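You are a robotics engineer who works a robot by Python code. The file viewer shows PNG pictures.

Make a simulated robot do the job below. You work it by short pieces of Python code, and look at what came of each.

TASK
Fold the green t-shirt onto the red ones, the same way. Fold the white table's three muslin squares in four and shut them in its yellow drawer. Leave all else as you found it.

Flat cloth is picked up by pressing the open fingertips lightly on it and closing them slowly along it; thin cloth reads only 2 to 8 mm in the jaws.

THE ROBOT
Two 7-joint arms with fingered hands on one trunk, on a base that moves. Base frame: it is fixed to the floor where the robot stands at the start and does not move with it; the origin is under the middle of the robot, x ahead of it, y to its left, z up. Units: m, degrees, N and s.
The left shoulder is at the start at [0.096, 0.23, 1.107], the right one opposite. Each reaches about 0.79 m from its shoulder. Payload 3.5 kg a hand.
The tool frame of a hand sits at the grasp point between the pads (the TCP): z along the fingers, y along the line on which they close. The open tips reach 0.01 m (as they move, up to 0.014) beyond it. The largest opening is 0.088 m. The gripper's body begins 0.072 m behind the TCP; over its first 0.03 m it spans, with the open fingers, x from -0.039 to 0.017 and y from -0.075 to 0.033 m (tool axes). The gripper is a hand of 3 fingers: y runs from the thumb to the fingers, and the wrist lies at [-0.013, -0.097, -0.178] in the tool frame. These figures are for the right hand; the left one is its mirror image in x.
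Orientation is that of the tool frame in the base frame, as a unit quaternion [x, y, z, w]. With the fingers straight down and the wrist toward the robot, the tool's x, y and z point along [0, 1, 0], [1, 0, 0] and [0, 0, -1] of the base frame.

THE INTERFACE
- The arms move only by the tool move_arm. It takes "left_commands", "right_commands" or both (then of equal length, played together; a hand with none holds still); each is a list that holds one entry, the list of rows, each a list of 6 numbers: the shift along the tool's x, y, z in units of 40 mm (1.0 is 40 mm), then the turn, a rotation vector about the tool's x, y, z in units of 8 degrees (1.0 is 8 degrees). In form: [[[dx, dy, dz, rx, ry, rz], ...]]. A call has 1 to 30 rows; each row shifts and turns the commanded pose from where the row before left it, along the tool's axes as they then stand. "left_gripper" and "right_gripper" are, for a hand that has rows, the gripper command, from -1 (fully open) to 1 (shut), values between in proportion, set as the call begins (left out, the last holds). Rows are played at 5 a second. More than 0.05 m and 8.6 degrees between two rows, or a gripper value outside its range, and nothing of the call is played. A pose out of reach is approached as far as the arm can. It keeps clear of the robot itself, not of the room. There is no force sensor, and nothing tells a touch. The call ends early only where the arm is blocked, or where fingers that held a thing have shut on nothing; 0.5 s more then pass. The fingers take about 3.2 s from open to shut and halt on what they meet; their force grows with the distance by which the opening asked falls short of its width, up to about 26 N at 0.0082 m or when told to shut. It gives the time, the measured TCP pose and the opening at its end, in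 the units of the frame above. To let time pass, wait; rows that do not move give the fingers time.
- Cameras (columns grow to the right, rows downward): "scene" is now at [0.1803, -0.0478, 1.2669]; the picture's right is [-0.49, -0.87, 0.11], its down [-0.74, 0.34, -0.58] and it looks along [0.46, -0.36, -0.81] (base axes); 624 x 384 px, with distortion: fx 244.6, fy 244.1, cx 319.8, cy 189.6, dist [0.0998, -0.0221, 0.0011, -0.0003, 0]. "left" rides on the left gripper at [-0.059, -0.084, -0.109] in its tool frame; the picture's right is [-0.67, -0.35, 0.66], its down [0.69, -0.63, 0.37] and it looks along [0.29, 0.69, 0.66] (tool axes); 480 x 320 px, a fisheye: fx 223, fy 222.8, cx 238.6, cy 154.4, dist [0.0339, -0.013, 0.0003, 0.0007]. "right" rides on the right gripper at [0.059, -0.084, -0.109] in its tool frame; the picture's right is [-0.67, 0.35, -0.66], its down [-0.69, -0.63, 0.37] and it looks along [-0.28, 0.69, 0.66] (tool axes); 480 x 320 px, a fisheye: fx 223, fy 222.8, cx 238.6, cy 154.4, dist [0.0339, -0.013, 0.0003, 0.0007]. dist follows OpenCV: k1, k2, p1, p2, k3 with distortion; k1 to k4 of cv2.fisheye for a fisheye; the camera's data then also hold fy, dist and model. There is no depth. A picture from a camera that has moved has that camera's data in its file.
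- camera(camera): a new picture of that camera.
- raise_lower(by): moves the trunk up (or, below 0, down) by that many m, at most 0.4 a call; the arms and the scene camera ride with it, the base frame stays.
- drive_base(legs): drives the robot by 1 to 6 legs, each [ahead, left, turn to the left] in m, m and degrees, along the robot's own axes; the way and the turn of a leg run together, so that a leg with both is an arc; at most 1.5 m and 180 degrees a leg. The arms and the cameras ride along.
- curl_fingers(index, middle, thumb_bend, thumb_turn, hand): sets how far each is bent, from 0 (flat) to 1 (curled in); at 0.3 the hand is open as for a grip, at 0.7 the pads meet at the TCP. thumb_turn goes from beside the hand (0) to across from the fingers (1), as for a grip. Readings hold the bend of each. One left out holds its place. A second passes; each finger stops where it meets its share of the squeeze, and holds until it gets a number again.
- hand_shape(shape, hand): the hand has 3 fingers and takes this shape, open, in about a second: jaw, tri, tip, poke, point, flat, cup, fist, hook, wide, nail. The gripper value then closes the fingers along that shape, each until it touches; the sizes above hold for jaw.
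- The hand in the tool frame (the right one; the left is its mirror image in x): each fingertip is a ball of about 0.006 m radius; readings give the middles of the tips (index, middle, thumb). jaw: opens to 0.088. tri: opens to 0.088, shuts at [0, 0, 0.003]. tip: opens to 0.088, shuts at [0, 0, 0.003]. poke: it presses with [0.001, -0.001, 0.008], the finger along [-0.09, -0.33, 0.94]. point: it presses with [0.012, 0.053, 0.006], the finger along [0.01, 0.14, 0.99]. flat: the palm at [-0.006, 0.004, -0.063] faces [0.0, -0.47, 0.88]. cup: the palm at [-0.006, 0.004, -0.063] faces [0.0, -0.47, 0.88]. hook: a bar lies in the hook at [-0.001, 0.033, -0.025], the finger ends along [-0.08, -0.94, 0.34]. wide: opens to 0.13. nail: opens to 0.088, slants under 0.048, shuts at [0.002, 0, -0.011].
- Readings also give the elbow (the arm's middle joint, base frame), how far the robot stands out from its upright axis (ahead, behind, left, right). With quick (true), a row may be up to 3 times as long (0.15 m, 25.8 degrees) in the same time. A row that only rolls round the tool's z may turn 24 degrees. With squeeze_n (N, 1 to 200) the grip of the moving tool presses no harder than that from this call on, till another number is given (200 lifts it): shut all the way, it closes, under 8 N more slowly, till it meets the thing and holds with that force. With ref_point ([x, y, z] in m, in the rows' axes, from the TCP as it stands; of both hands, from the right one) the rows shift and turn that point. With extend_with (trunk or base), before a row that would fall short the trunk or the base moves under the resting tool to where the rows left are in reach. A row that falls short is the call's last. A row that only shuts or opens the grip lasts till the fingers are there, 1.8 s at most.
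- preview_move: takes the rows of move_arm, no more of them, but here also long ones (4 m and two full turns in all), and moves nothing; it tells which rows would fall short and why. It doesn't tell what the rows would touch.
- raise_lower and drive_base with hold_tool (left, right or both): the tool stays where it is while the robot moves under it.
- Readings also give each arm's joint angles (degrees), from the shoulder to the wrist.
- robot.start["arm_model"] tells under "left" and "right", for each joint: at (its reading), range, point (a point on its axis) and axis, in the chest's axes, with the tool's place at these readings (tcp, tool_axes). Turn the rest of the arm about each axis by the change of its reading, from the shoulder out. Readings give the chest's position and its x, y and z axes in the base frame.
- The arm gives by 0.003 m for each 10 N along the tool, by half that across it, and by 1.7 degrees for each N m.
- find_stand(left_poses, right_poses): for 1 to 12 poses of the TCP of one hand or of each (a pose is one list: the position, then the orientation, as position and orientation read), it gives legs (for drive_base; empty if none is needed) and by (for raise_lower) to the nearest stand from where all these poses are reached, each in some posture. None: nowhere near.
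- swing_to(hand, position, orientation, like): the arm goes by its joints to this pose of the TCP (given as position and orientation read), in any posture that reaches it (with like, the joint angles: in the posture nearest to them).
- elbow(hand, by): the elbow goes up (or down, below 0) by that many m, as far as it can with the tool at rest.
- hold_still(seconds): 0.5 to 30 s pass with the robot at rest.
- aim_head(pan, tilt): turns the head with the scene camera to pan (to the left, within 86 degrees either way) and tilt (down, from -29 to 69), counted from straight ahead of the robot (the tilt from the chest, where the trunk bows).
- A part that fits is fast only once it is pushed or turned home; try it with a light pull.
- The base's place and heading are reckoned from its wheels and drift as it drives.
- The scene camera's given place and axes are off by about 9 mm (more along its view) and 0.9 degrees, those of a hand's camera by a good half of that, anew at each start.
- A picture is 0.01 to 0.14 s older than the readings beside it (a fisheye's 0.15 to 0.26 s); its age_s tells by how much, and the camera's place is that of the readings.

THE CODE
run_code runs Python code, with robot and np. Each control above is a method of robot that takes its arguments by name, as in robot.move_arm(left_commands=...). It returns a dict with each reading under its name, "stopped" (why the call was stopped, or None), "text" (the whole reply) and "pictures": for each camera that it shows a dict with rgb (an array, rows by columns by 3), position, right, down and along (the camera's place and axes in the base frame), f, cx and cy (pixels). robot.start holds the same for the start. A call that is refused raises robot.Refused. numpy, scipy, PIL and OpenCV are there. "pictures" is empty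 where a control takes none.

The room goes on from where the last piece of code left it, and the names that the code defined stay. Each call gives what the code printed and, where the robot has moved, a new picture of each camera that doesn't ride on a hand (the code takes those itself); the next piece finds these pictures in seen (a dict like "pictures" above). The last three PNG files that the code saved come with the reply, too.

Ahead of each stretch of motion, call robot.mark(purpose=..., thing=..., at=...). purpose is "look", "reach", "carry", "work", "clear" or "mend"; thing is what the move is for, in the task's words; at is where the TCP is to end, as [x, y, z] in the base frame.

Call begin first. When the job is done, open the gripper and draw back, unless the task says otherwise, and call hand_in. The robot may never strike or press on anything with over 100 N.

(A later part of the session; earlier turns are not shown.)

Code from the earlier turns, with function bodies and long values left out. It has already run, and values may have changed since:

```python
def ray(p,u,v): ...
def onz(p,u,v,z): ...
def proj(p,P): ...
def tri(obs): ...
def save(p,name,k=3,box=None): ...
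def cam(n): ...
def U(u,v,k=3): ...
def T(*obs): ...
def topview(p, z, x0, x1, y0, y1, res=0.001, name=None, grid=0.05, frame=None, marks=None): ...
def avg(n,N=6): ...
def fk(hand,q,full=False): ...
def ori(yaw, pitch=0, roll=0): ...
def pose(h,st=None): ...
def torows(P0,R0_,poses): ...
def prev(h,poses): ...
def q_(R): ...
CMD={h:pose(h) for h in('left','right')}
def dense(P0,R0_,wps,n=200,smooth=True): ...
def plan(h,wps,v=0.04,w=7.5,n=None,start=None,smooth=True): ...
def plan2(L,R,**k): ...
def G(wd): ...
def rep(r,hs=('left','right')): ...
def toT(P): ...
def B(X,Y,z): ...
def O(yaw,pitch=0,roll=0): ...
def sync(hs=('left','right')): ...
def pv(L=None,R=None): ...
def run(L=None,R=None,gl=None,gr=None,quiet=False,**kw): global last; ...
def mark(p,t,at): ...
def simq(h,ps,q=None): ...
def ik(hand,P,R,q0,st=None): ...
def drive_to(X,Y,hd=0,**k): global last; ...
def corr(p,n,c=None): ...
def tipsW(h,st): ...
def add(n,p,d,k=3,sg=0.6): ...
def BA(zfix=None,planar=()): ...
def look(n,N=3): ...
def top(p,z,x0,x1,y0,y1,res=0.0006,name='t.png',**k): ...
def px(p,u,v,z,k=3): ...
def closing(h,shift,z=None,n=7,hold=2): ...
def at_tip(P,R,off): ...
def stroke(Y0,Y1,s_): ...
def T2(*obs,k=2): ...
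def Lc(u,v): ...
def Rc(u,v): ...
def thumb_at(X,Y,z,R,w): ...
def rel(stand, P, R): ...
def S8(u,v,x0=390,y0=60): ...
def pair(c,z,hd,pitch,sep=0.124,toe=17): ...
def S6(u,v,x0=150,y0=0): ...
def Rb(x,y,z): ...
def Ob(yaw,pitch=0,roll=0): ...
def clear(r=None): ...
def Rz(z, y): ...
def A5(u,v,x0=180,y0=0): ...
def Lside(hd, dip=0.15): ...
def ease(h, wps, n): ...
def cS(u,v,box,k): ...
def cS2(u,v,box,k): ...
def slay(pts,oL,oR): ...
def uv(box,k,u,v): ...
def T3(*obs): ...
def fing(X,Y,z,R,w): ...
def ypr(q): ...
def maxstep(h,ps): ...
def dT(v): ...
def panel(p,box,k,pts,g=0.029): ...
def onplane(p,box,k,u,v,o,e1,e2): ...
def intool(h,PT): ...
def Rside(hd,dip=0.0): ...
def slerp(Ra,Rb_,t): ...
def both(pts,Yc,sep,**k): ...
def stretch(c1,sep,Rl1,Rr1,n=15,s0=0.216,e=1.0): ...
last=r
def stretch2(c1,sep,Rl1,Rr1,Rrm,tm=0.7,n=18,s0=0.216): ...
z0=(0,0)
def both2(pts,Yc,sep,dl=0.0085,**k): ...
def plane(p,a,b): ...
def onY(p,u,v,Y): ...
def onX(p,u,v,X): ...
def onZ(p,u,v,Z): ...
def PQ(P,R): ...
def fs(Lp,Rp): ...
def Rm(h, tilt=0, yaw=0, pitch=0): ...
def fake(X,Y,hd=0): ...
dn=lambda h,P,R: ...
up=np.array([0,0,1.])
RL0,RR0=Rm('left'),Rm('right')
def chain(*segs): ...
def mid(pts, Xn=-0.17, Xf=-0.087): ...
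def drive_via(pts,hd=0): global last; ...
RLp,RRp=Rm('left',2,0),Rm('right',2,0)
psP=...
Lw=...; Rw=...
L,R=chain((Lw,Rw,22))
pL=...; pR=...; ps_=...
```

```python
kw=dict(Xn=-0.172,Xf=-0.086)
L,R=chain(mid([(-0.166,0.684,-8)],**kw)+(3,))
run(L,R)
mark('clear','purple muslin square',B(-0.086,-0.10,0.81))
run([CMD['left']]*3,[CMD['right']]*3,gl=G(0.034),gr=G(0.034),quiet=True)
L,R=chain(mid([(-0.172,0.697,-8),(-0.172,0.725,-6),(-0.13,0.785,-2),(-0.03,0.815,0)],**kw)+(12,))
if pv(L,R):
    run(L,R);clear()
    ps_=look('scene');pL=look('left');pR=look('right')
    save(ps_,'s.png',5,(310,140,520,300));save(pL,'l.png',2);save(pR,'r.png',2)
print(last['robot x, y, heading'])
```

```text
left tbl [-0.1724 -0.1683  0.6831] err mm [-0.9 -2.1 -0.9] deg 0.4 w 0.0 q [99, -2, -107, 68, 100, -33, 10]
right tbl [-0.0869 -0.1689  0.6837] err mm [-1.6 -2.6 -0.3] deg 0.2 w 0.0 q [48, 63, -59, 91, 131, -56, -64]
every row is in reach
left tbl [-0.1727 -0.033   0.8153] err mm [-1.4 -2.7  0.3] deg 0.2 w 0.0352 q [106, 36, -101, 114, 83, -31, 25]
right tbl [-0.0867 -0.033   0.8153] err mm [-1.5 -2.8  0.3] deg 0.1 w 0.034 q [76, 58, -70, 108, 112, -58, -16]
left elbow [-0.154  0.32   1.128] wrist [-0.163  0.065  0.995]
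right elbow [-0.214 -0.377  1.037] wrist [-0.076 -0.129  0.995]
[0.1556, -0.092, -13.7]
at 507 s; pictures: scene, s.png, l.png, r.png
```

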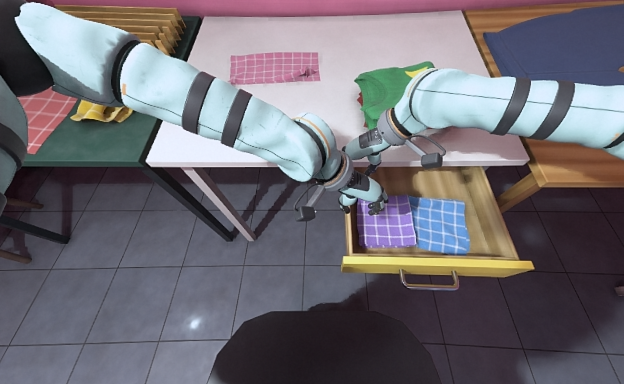

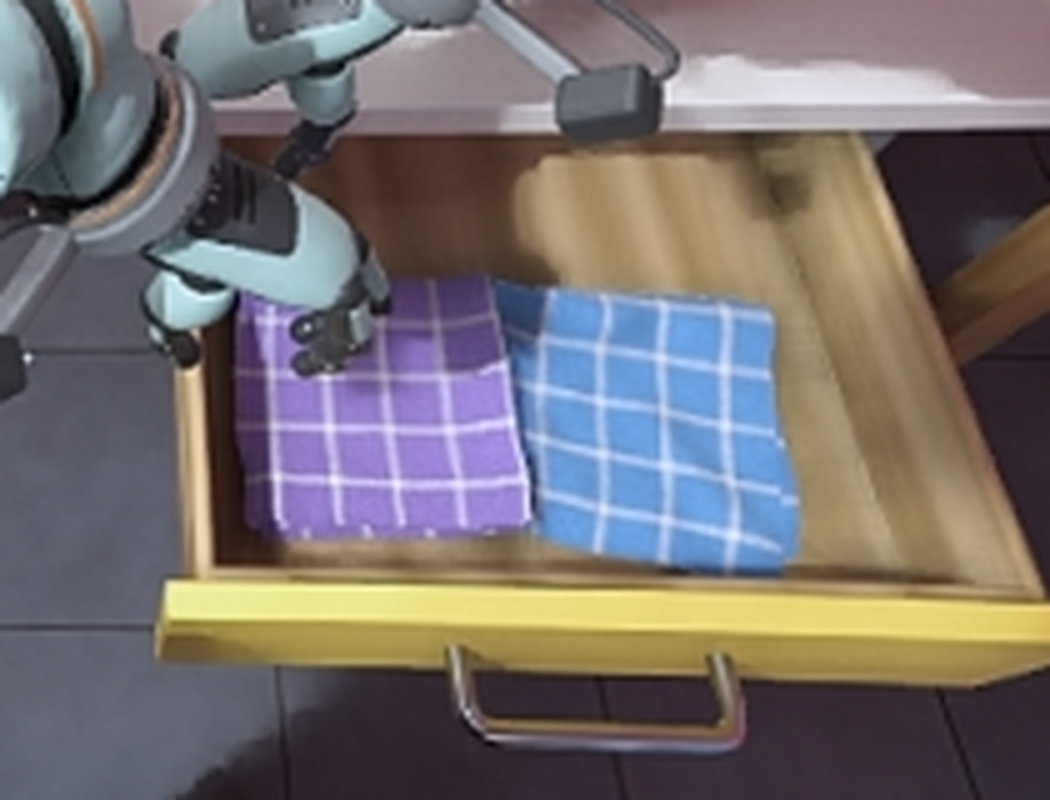

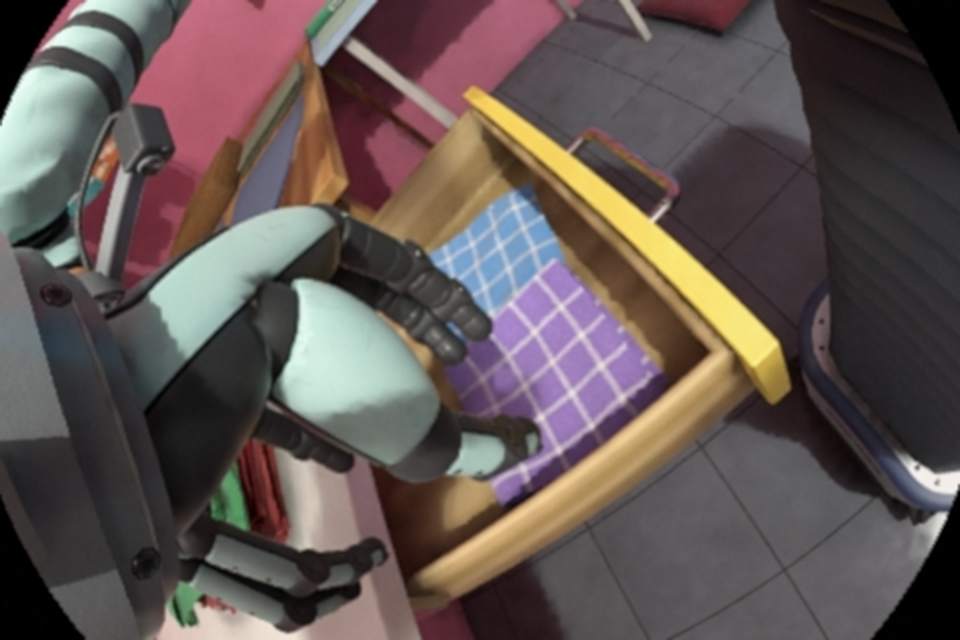

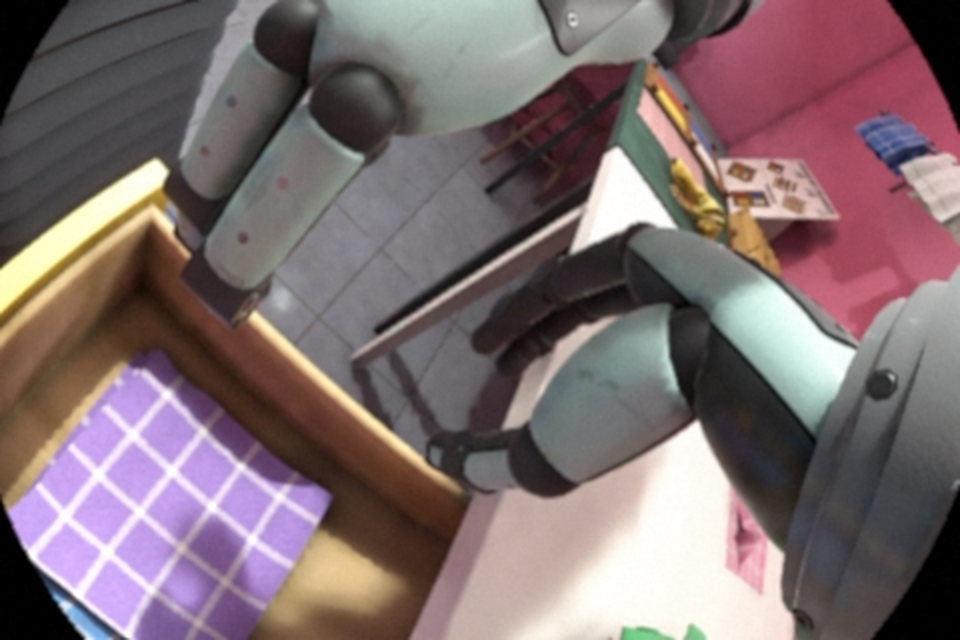

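```python
mark('reach','pink muslin square',B(0.385,0.19,0.81))
drive_via([(-0.50,0.175),(-0.385,0.225),(-0.278,0.225)]);rep(last);clear()
ps_=look('scene');pL=look('left');pR=look('right')
save(ps_,'s.png',2);save(pL,'l.png',2)
top(ps_,0.765,0.2,0.46,0.0,0.38,res=0.0004,name='t.png')
```

```text
legs [[0.05, 0.135, 0.0], [0.116, 0.049, 0.0], [0.107, -0.001, -0.6]] stand [-0.273  0.223  0.   ] -0.5 None

left tbl [0.1037 0.148  0.816 ] err mm [0. 0. 0.] deg 0.0 w 0.0352 q [107, 36, -102, 114, 84, -31, 24]
right tbl [0.1894 0.147  0.8157] err mm [0. 0. 0.] deg 0.0 w 0.034 q [76, 58, -69, 108, 112, -58, -16]
left elbow [0.126 0.5   1.129] wrist [0.115 0.245 0.996]
right elbow [ 0.059 -0.196  1.037] wrist [0.199 0.052 0.996]
at 511 s; pictures: scene, s.png, l.png, t.png
```

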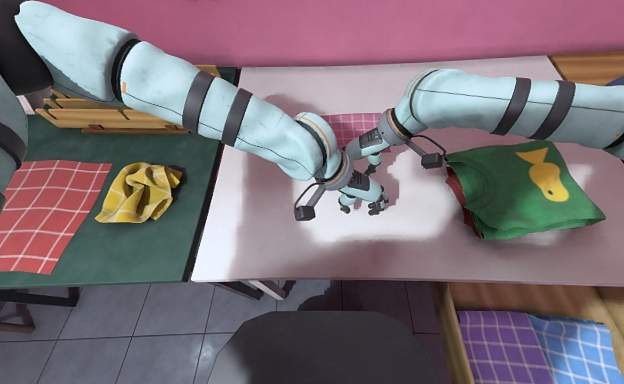

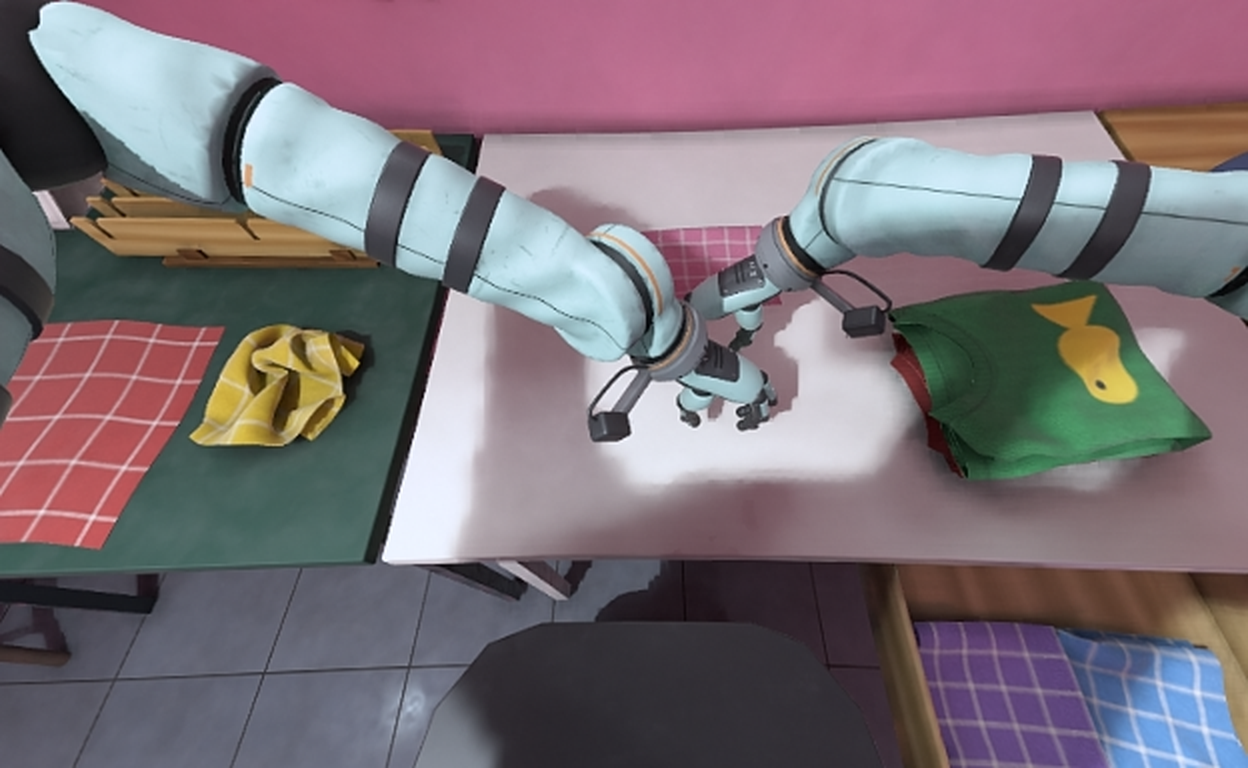

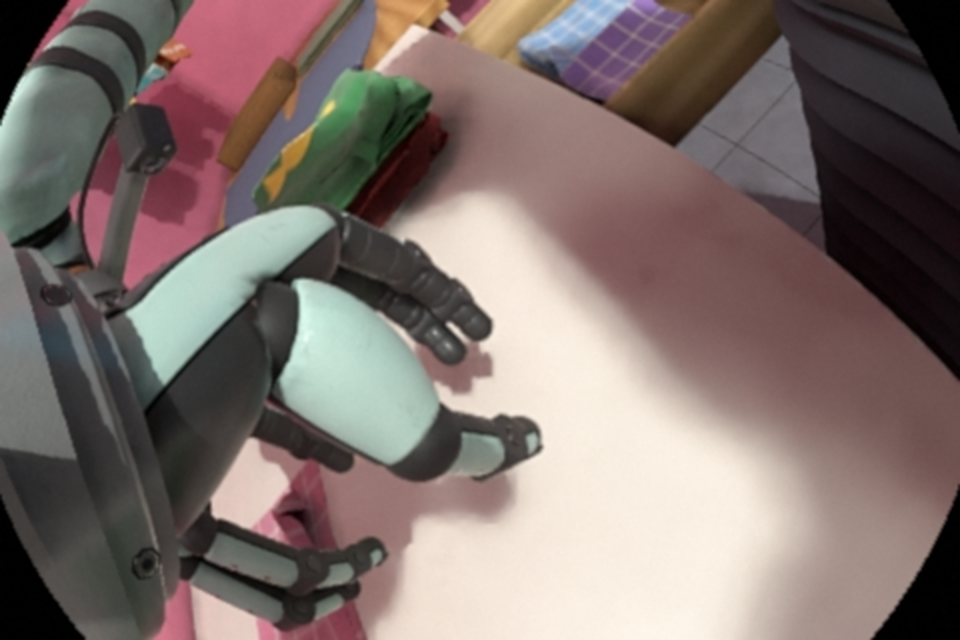

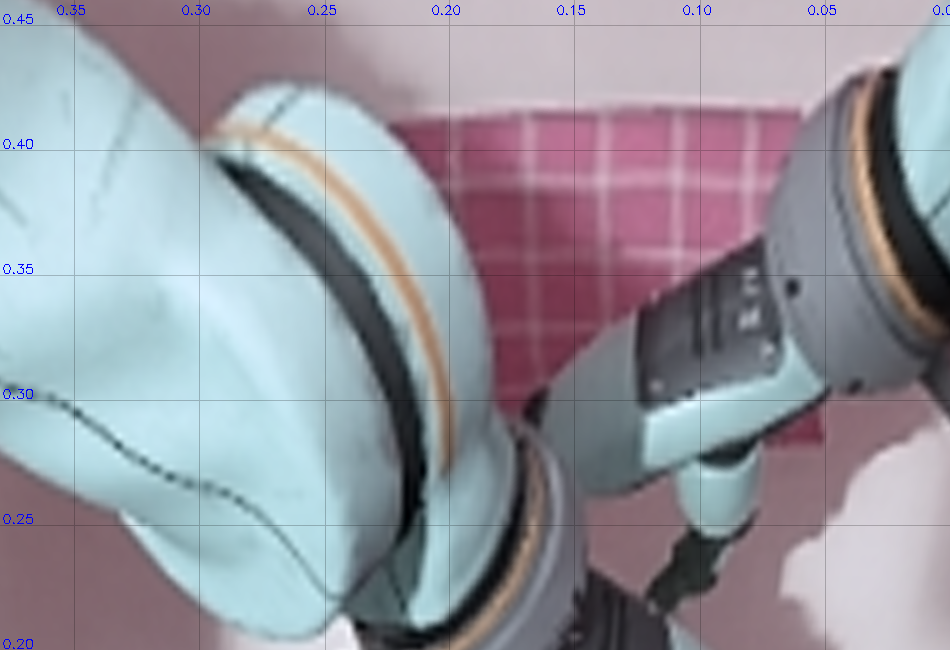

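```python
for tilt in(6,8,10):
    RLp,RRp=Rm('left',tilt,2),Rm('right',tilt,2)
    L=ease('left',[(B(0.21,0.18,0.825),RLp),(B(0.298,0.191,0.812),RLp)],9);R=ease('right',[(B(0.297,0.181,0.825),RRp),(B(0.386,0.194,0.812),RRp)],9)
    ok=pv(L+[(B(0.298,0.191,0.767),RLp),(B(0.298,0.191,0.915),RLp)],R+[(B(0.39,0.194,0.767),RRp),(B(0.39,0.194,0.915),RRp)])
    print(tilt,ok)
    if ok: break
if ok:
    run(L,R,gl=G(0.034),gr=G(0.034));clear()
    pL=look('left');pR=look('right');ps_=look('scene')
    top(ps_,0.765,0.23,0.46,0.02,0.36,res=0.0004,name='t.png')
    top(pL,0.765,0.23,0.46,0.02,0.36,res=0.0004,name='a.png');top(pR,0.765,0.23,0.46,0.02,0.36,res=0.0004,name='b.png')
```

```text
every row is in reach
6 True
left tbl [0.2982 0.192  0.8114] err mm [ 0.5  0.9 -0.6] deg 0.2 w 0.0352 q [96, 36, -89, 76, 123, -45, -29]
right tbl [0.3865 0.1944 0.8115] err mm [ 0.5  0.3 -0.5] deg 0.2 w 0.034 q [87, 23, -60, 38, 127, -77, -51]
left elbow [0.127 0.513 1.076] wrist [0.286 0.289 0.992]
right elbow [ 0.121 -0.02   1.023] wrist [0.381 0.098 0.993]
at 514 s; pictures: scene, t.png, a.png, b.png
```

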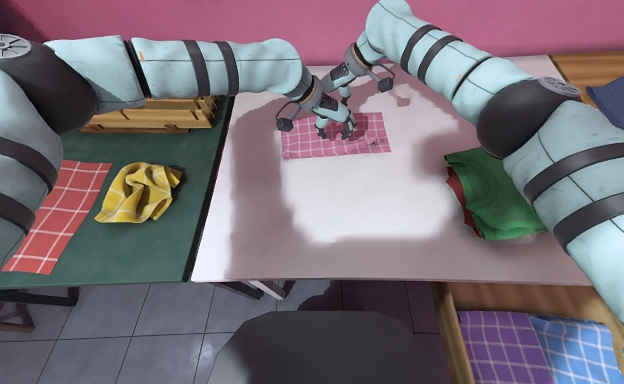

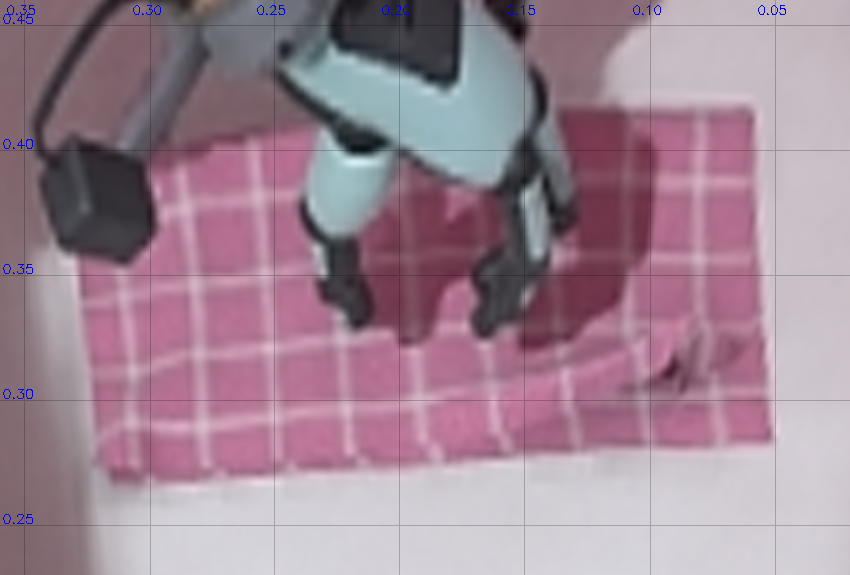

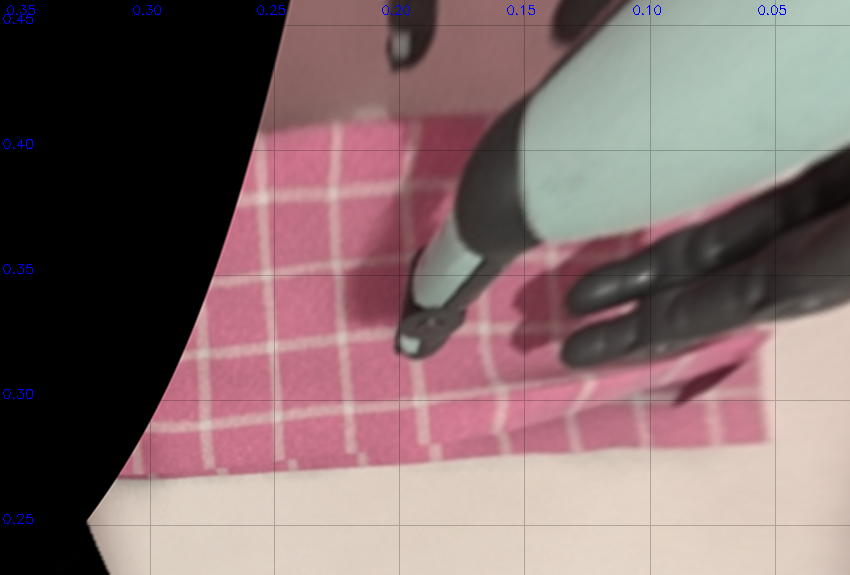

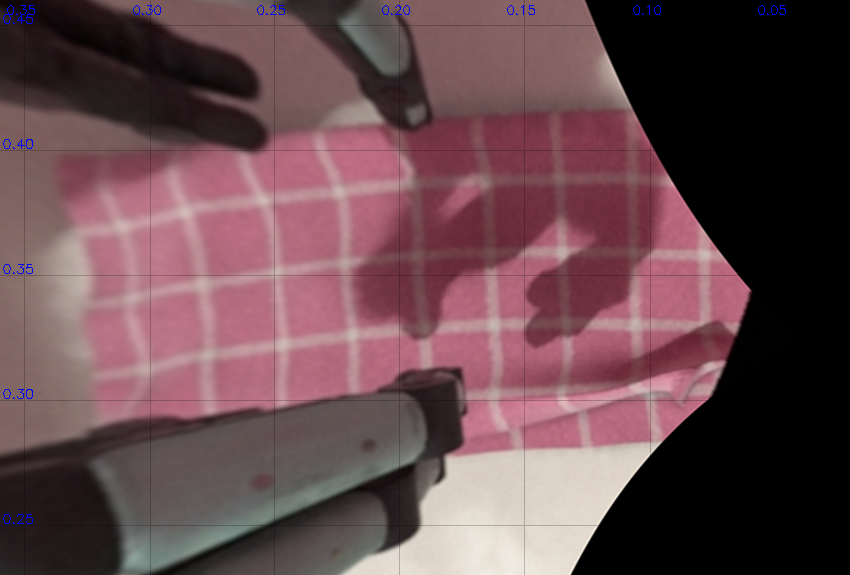

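```python
RLp,RRp=Rm('left',6,4),Rm('right',6,4)
PL,PR=B(0.303,0.189,0.768),B(0.386,0.195,0.768)
L=ease('left',[(PL,RLp)],5);R=ease('right',[(PR,RRp)],5)
assert pv(L,R)
mark('reach','pink muslin square',PR)
run(L,R)
mark('work','pink muslin square',PR+[0,0,0.05])
run(closing('left',0),closing('right',0),gl=1.0,gr=1.0)
run(ease('left',[(PL+0.05*up,RLp)],6),ease('right',[(PR+0.05*up,RRp)],6))
ps_=look('scene');pL=look('left');pR=look('right')
save(ps_,'s.png',5,(250,70,420,190));save(pL,'l.png',2);save(pR,'r.png',2)
```

```text
every row is in reach
left tbl [0.3025 0.1895 0.771 ] err mm [-0.4  0.6  3. ] deg 0.2 w 0.0355 q [91, 32, -89, 71, 120, -42, -31]
right tbl [0.3863 0.1964 0.7702] err mm [0.6 1.3 2.2] deg 0.2 w 0.0344 q [88, 14, -60, 17, 133, -79, -66]
left tbl [0.3027 0.1885 0.7723] err mm [-0.4 -0.4  4.3] deg 0.1 w 0.0 q [92, 32, -89, 71, 120, -42, -31]
right tbl [0.3861 0.1961 0.7709] err mm [0.4 1.  2.9] deg 0.2 w 0.0 q [88, 14, -61, 17, 132, -79, -65]
left tbl [0.3032 0.1895 0.8176] err mm [ 0.3  0.4 -0.4] deg 0.2 w 0.0 q [97, 35, -90, 76, 123, -44, -27]
right tbl [0.3863 0.1951 0.8181] err mm [ 0.3 -0.   0.1] deg 0.1 w 0.0 q [88, 23, -62, 35, 131, -79, -53]
at 521 s; pictures: scene, s.png, l.png, r.png
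```

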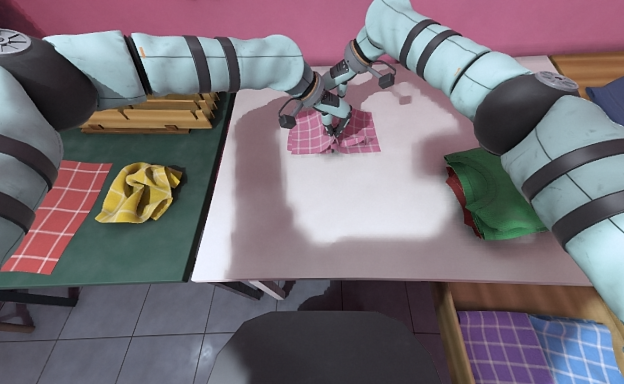

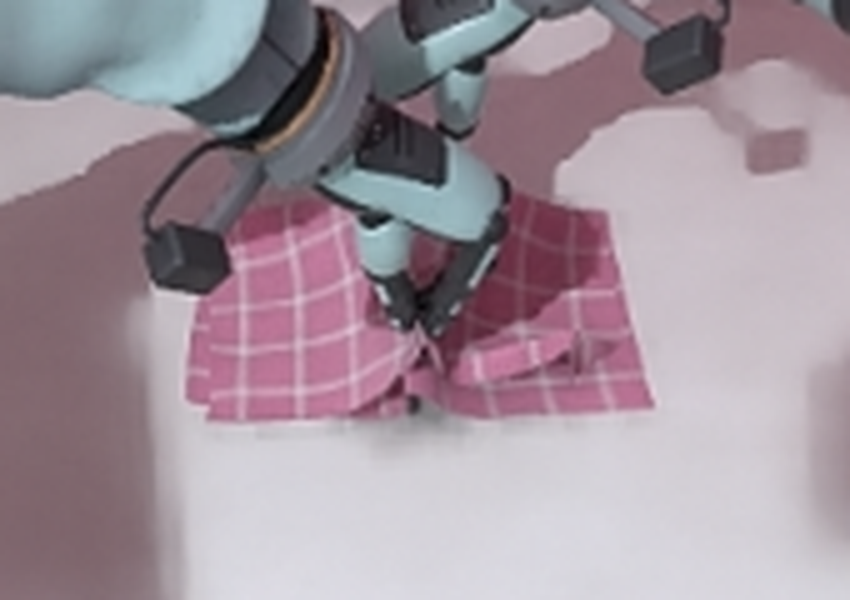

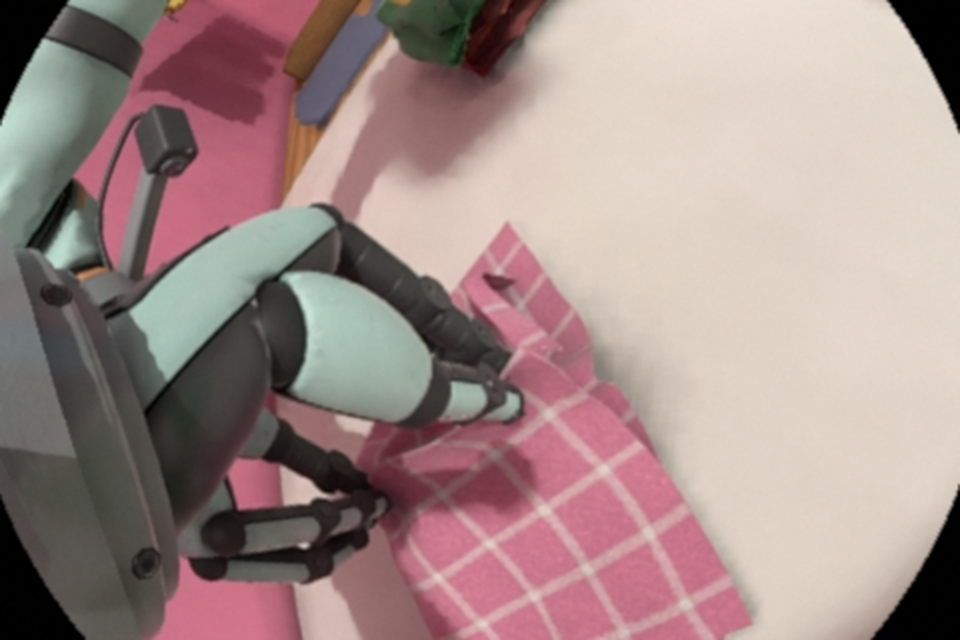

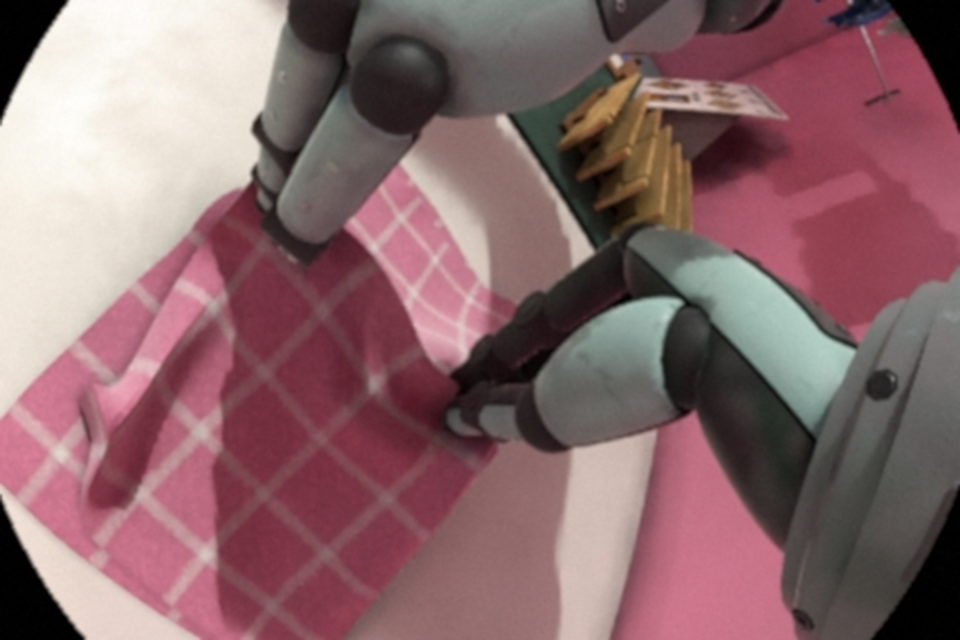

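```python
save(ps_,'a.png',10,(290,115,385,165));save(pL,'b.png',6,(215,105,385,250));save(pR,'c.png',5,(0,70,200,290))
bx=(250,70,420,190)
print('low ridge',T3((ps_,bx,5,414,385),(pL,z0,2,603,383)))
print('top ridge',T3((ps_,bx,5,418,328),(pL,z0,2,520,352)))
```

```text
low ridge (array([0.2841, 0.1975, 0.7841]), array([0.0035, 0.0035]))
top ridge (array([0.2846, 0.1955, 0.8258]), array([0.002, 0.002]))
at 521 s; pictures: a.png, b.png, c.png
```

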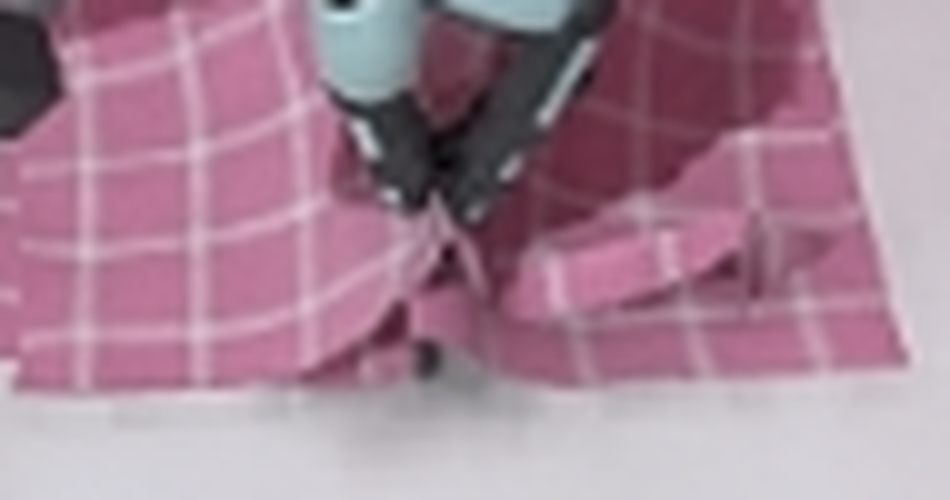

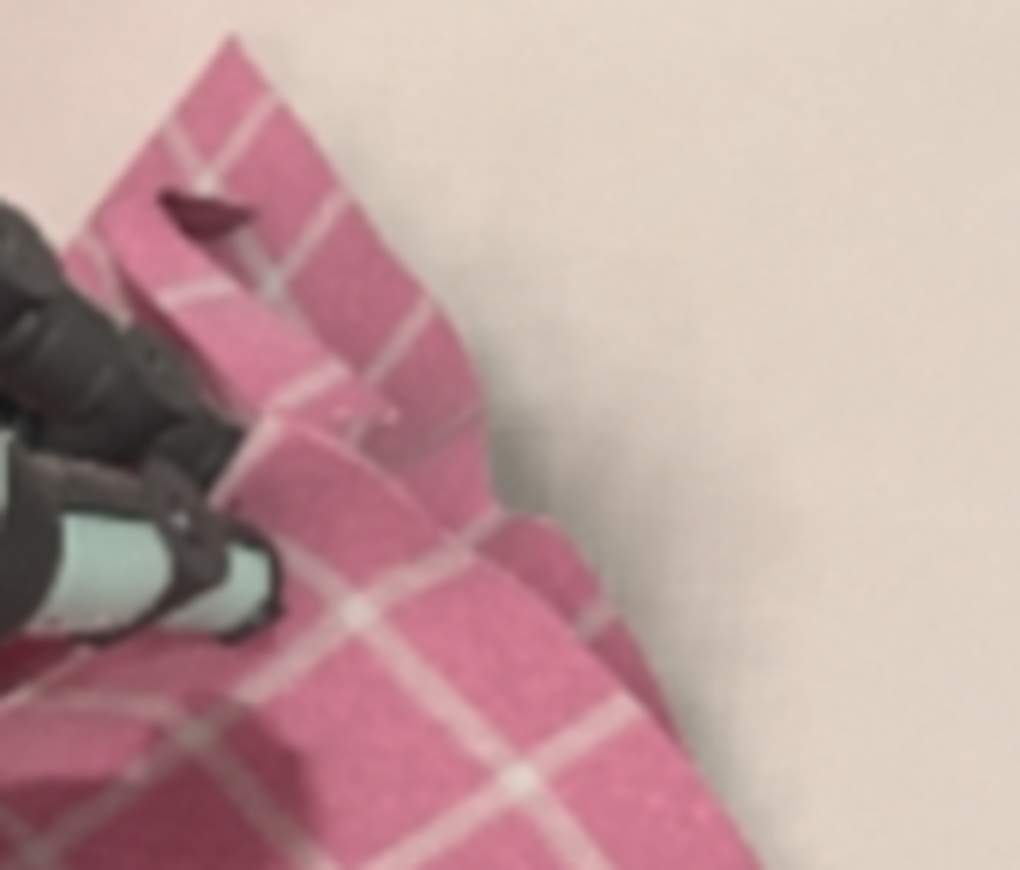

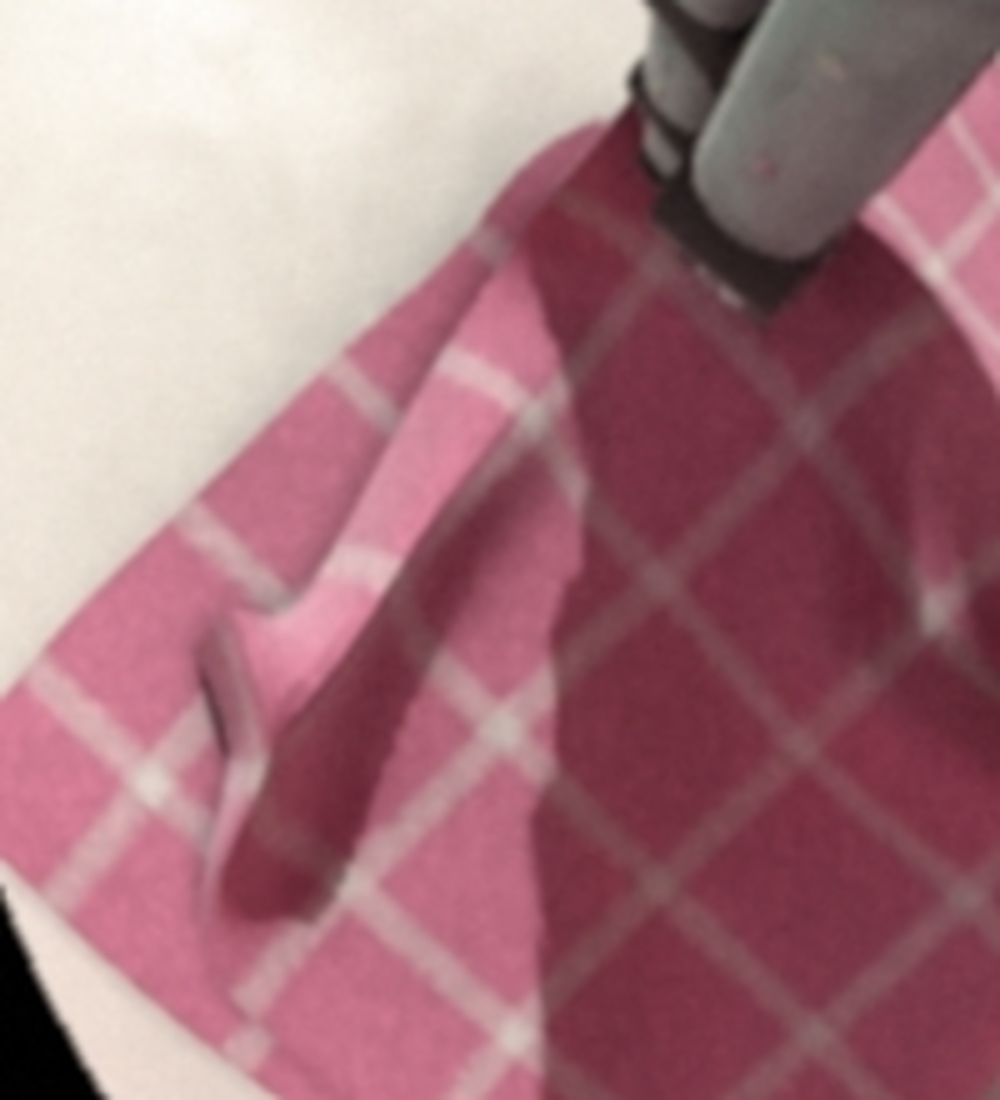

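```python
mark('mend','pink muslin square',B(0.304,0.193,0.780))
run(ease('left',[(B(0.303,0.191,0.803),RLp)],3),ease('right',[(B(0.386,0.195,0.808),RRp)],3),quiet=True)
run([CMD['left']]*2+ease('left',[(B(0.304,0.193,0.782),RLp)],5),[CMD['right']]*2+ease('right',[(B(0.386,0.195,0.80),RRp)],5),gl=G(0.04))
ps_=look('scene');pL=look('left');pR=look('right')
save(ps_,'a.png',10,(280,110,385,170));save(pL,'b.png',5,(190,90,400,290));save(pR,'c.png',2)
```

```text
left tbl [0.3044 0.1937 0.7816] err mm [ 0.5  0.6 -0.4] deg 0.2 w 0.0396 q [92, 33, -89, 73, 121, -43, -30]
right tbl [0.3864 0.1959 0.7994] err mm [ 0.6  0.8 -0.6] deg 0.1 w 0.0 q [87, 20, -61, 32, 130, -78, -56]
at 525 s; pictures: scene, a.png, b.png, c.png
```

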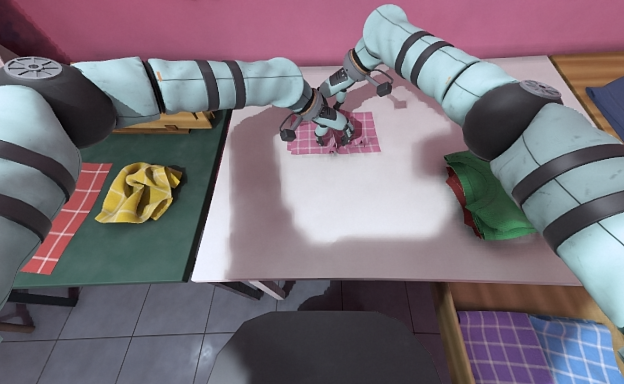

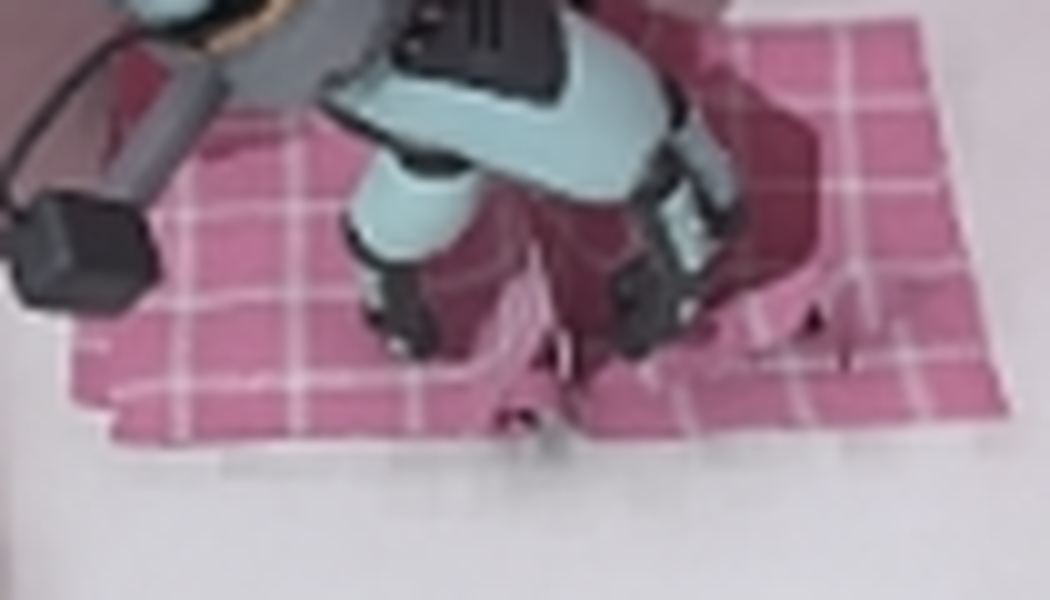

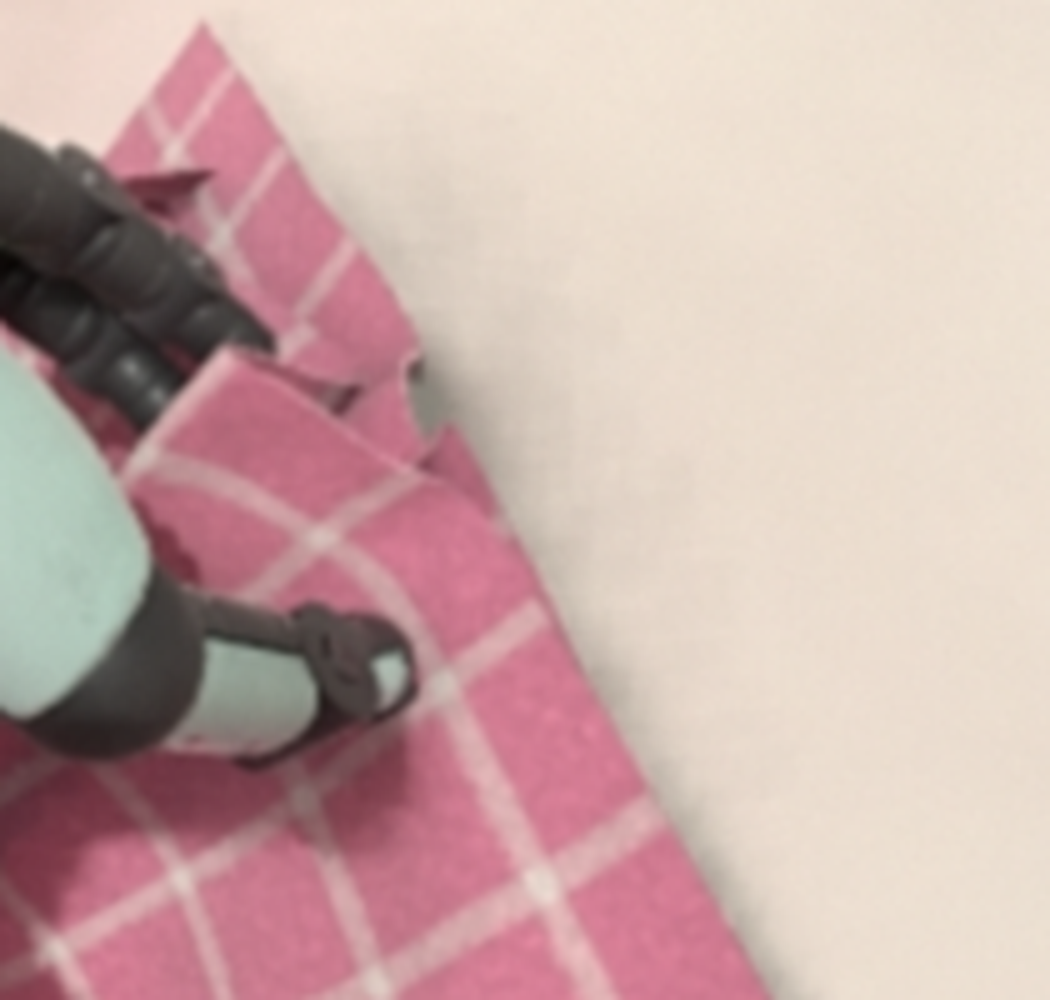

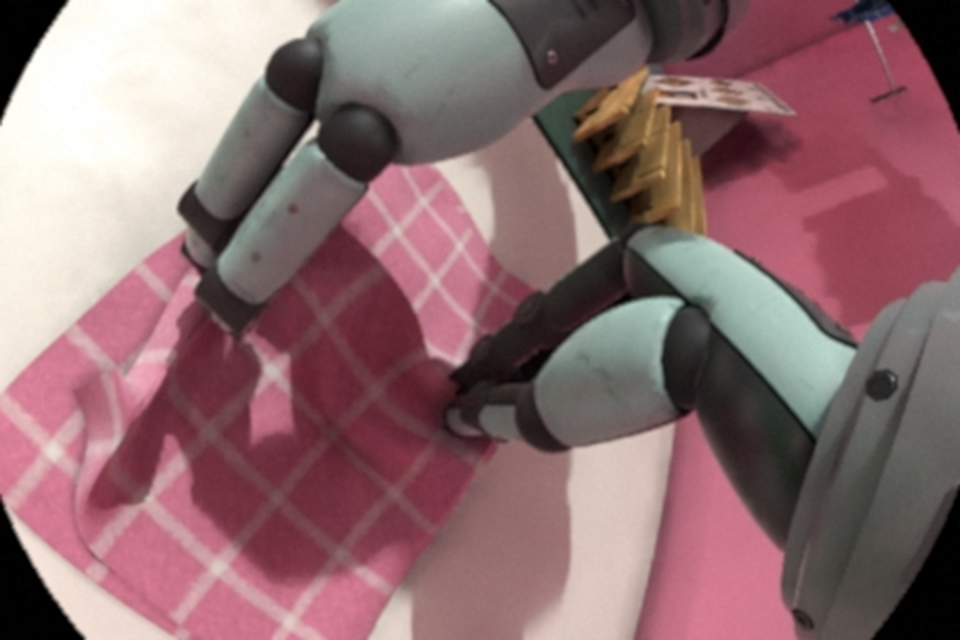

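```python
PL=B(0.304,0.1925,0.769);PR=B(0.386,0.195,0.795)
run(ease('left',[(PL,RLp)],4),ease('right',[(PR,RRp)],4),gl=G(0.032),quiet=True)
run(closing('left',0),None,gl=1.0)
run(ease('left',[(PL+0.05*up,RLp)],6),ease('right',[(PR+0.05*up,RRp)],6))
ps_=look('scene');pL=look('left');pR=look('right')
save(ps_,'a.png',10,(280,100,385,165));save(pL,'b.png',2);save(pR,'c.png',2)
```

```text
left tbl [0.3047 0.1926 0.7721] err mm [ 0.7 -0.   3.1] deg 0.1 w 0.0 q [91, 32, -89, 71, 120, -42, -31]
left tbl [0.3044 0.1936 0.8179] err mm [ 0.7  1.  -1.1] deg 0.2 w 0.0 q [97, 36, -89, 76, 123, -45, -27]
right tbl [0.3858 0.1957 0.8453] err mm [-0.   0.7  0.3] deg 0.1 w 0.0 q [90, 25, -60, 39, 130, -81, -49]
at 532 s; pictures: scene, a.png, b.png, c.png
```

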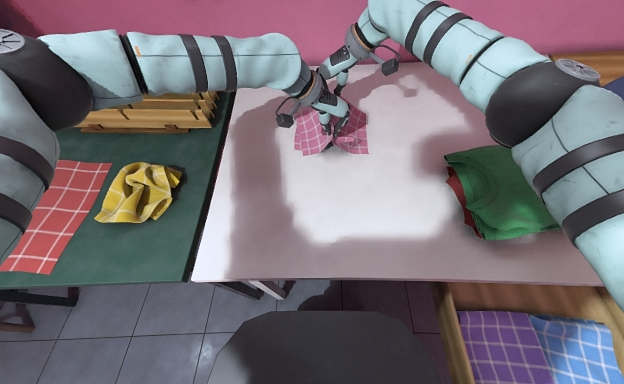

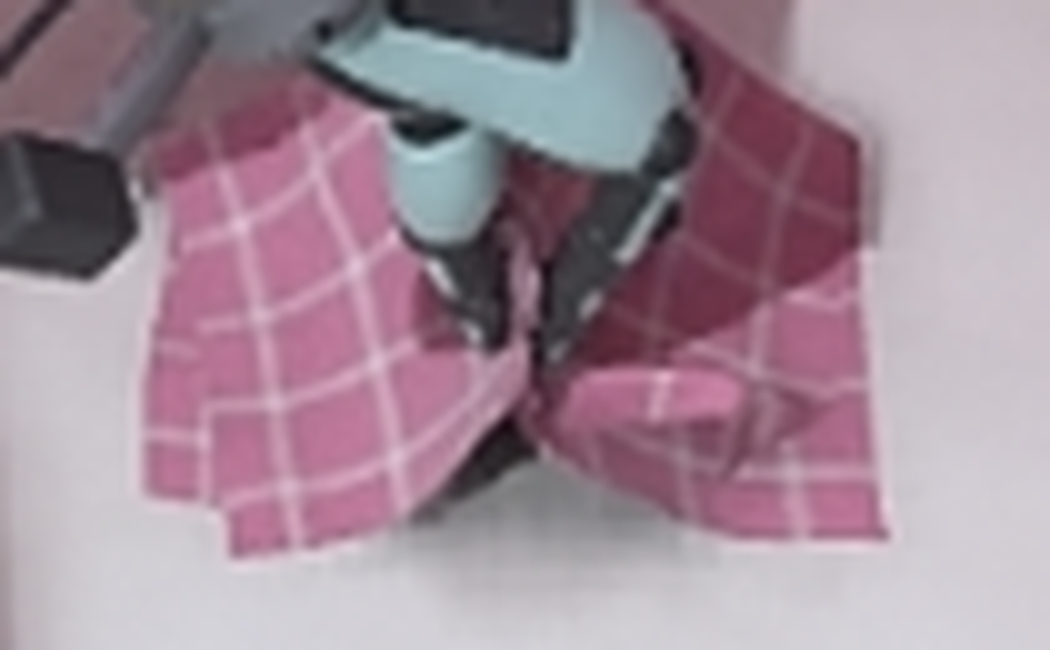

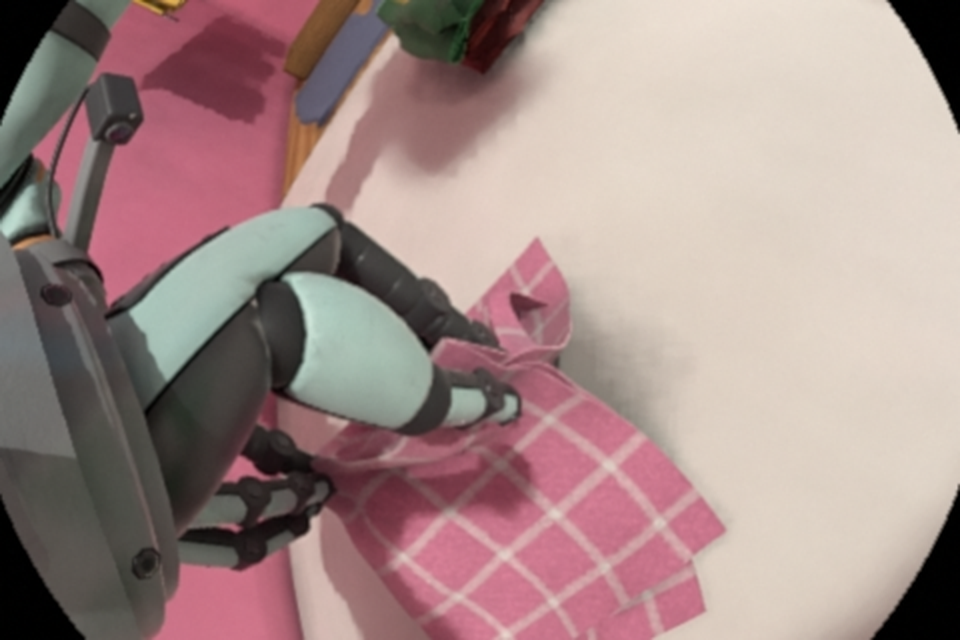

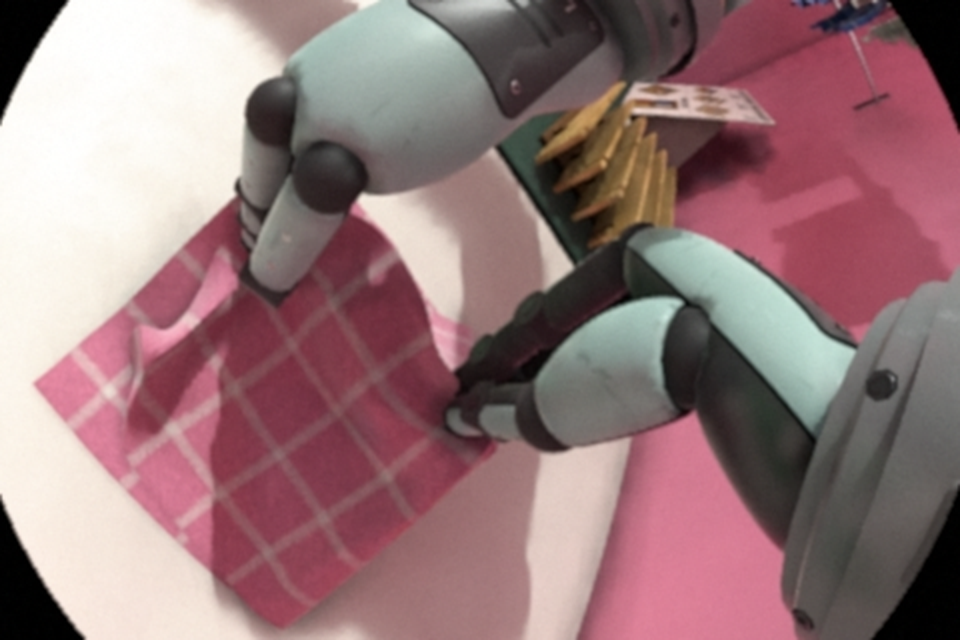

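```python
dz=0.024
Lw=[(B(0.304,0.193,0.86),RLp),(B(0.294,0.194,0.897),RLp),(B(0.22,0.20,0.905),Rm('left',3,2)),(B(0.105,0.21,0.895),RL0)]
Rw=[(B(0.386,0.195,0.886),RRp),(B(0.376,0.196,0.897+dz),RRp),(B(0.302,0.201,0.905+dz),Rm('right',3,2)),(B(0.187,0.21,0.895+dz),RR0)]
L=ease('left',Lw,20);R=ease('right',Rw,20);print(maxstep('left',L))
if pv(L,R):
    mark('carry','pink muslin square',R[-1][0])
    run(L,R);clear()
    ps_=look('scene');pL=look('left');pR=look('right')
    save(ps_,'a.png',6,(260,130,420,280));save(pL,'b.png',2);save(pR,'c.png',2)
```

```text
(np.float64(0.0225936740092402), np.float64(1.0354474323697465))
every row is in reach
left tbl [0.1052 0.2107 0.8943] err mm [ 0.4  0.6 -0.7] deg 0.3 w 0.0 q [114, 53, -99, 125, 102, -34, 12]
right tbl [0.1867 0.2104 0.9186] err mm [-0.2  0.5 -0.4] deg 0.3 w 0.0 q [90, 52, -67, 108, 119, -66, -1]
left elbow [0.094 0.574 1.184] wrist [0.115 0.309 1.074]
right elbow [ 0.092 -0.152  1.089] wrist [0.198 0.115 1.099]
at 537 s; pictures: scene, a.png, b.png, c.png
```

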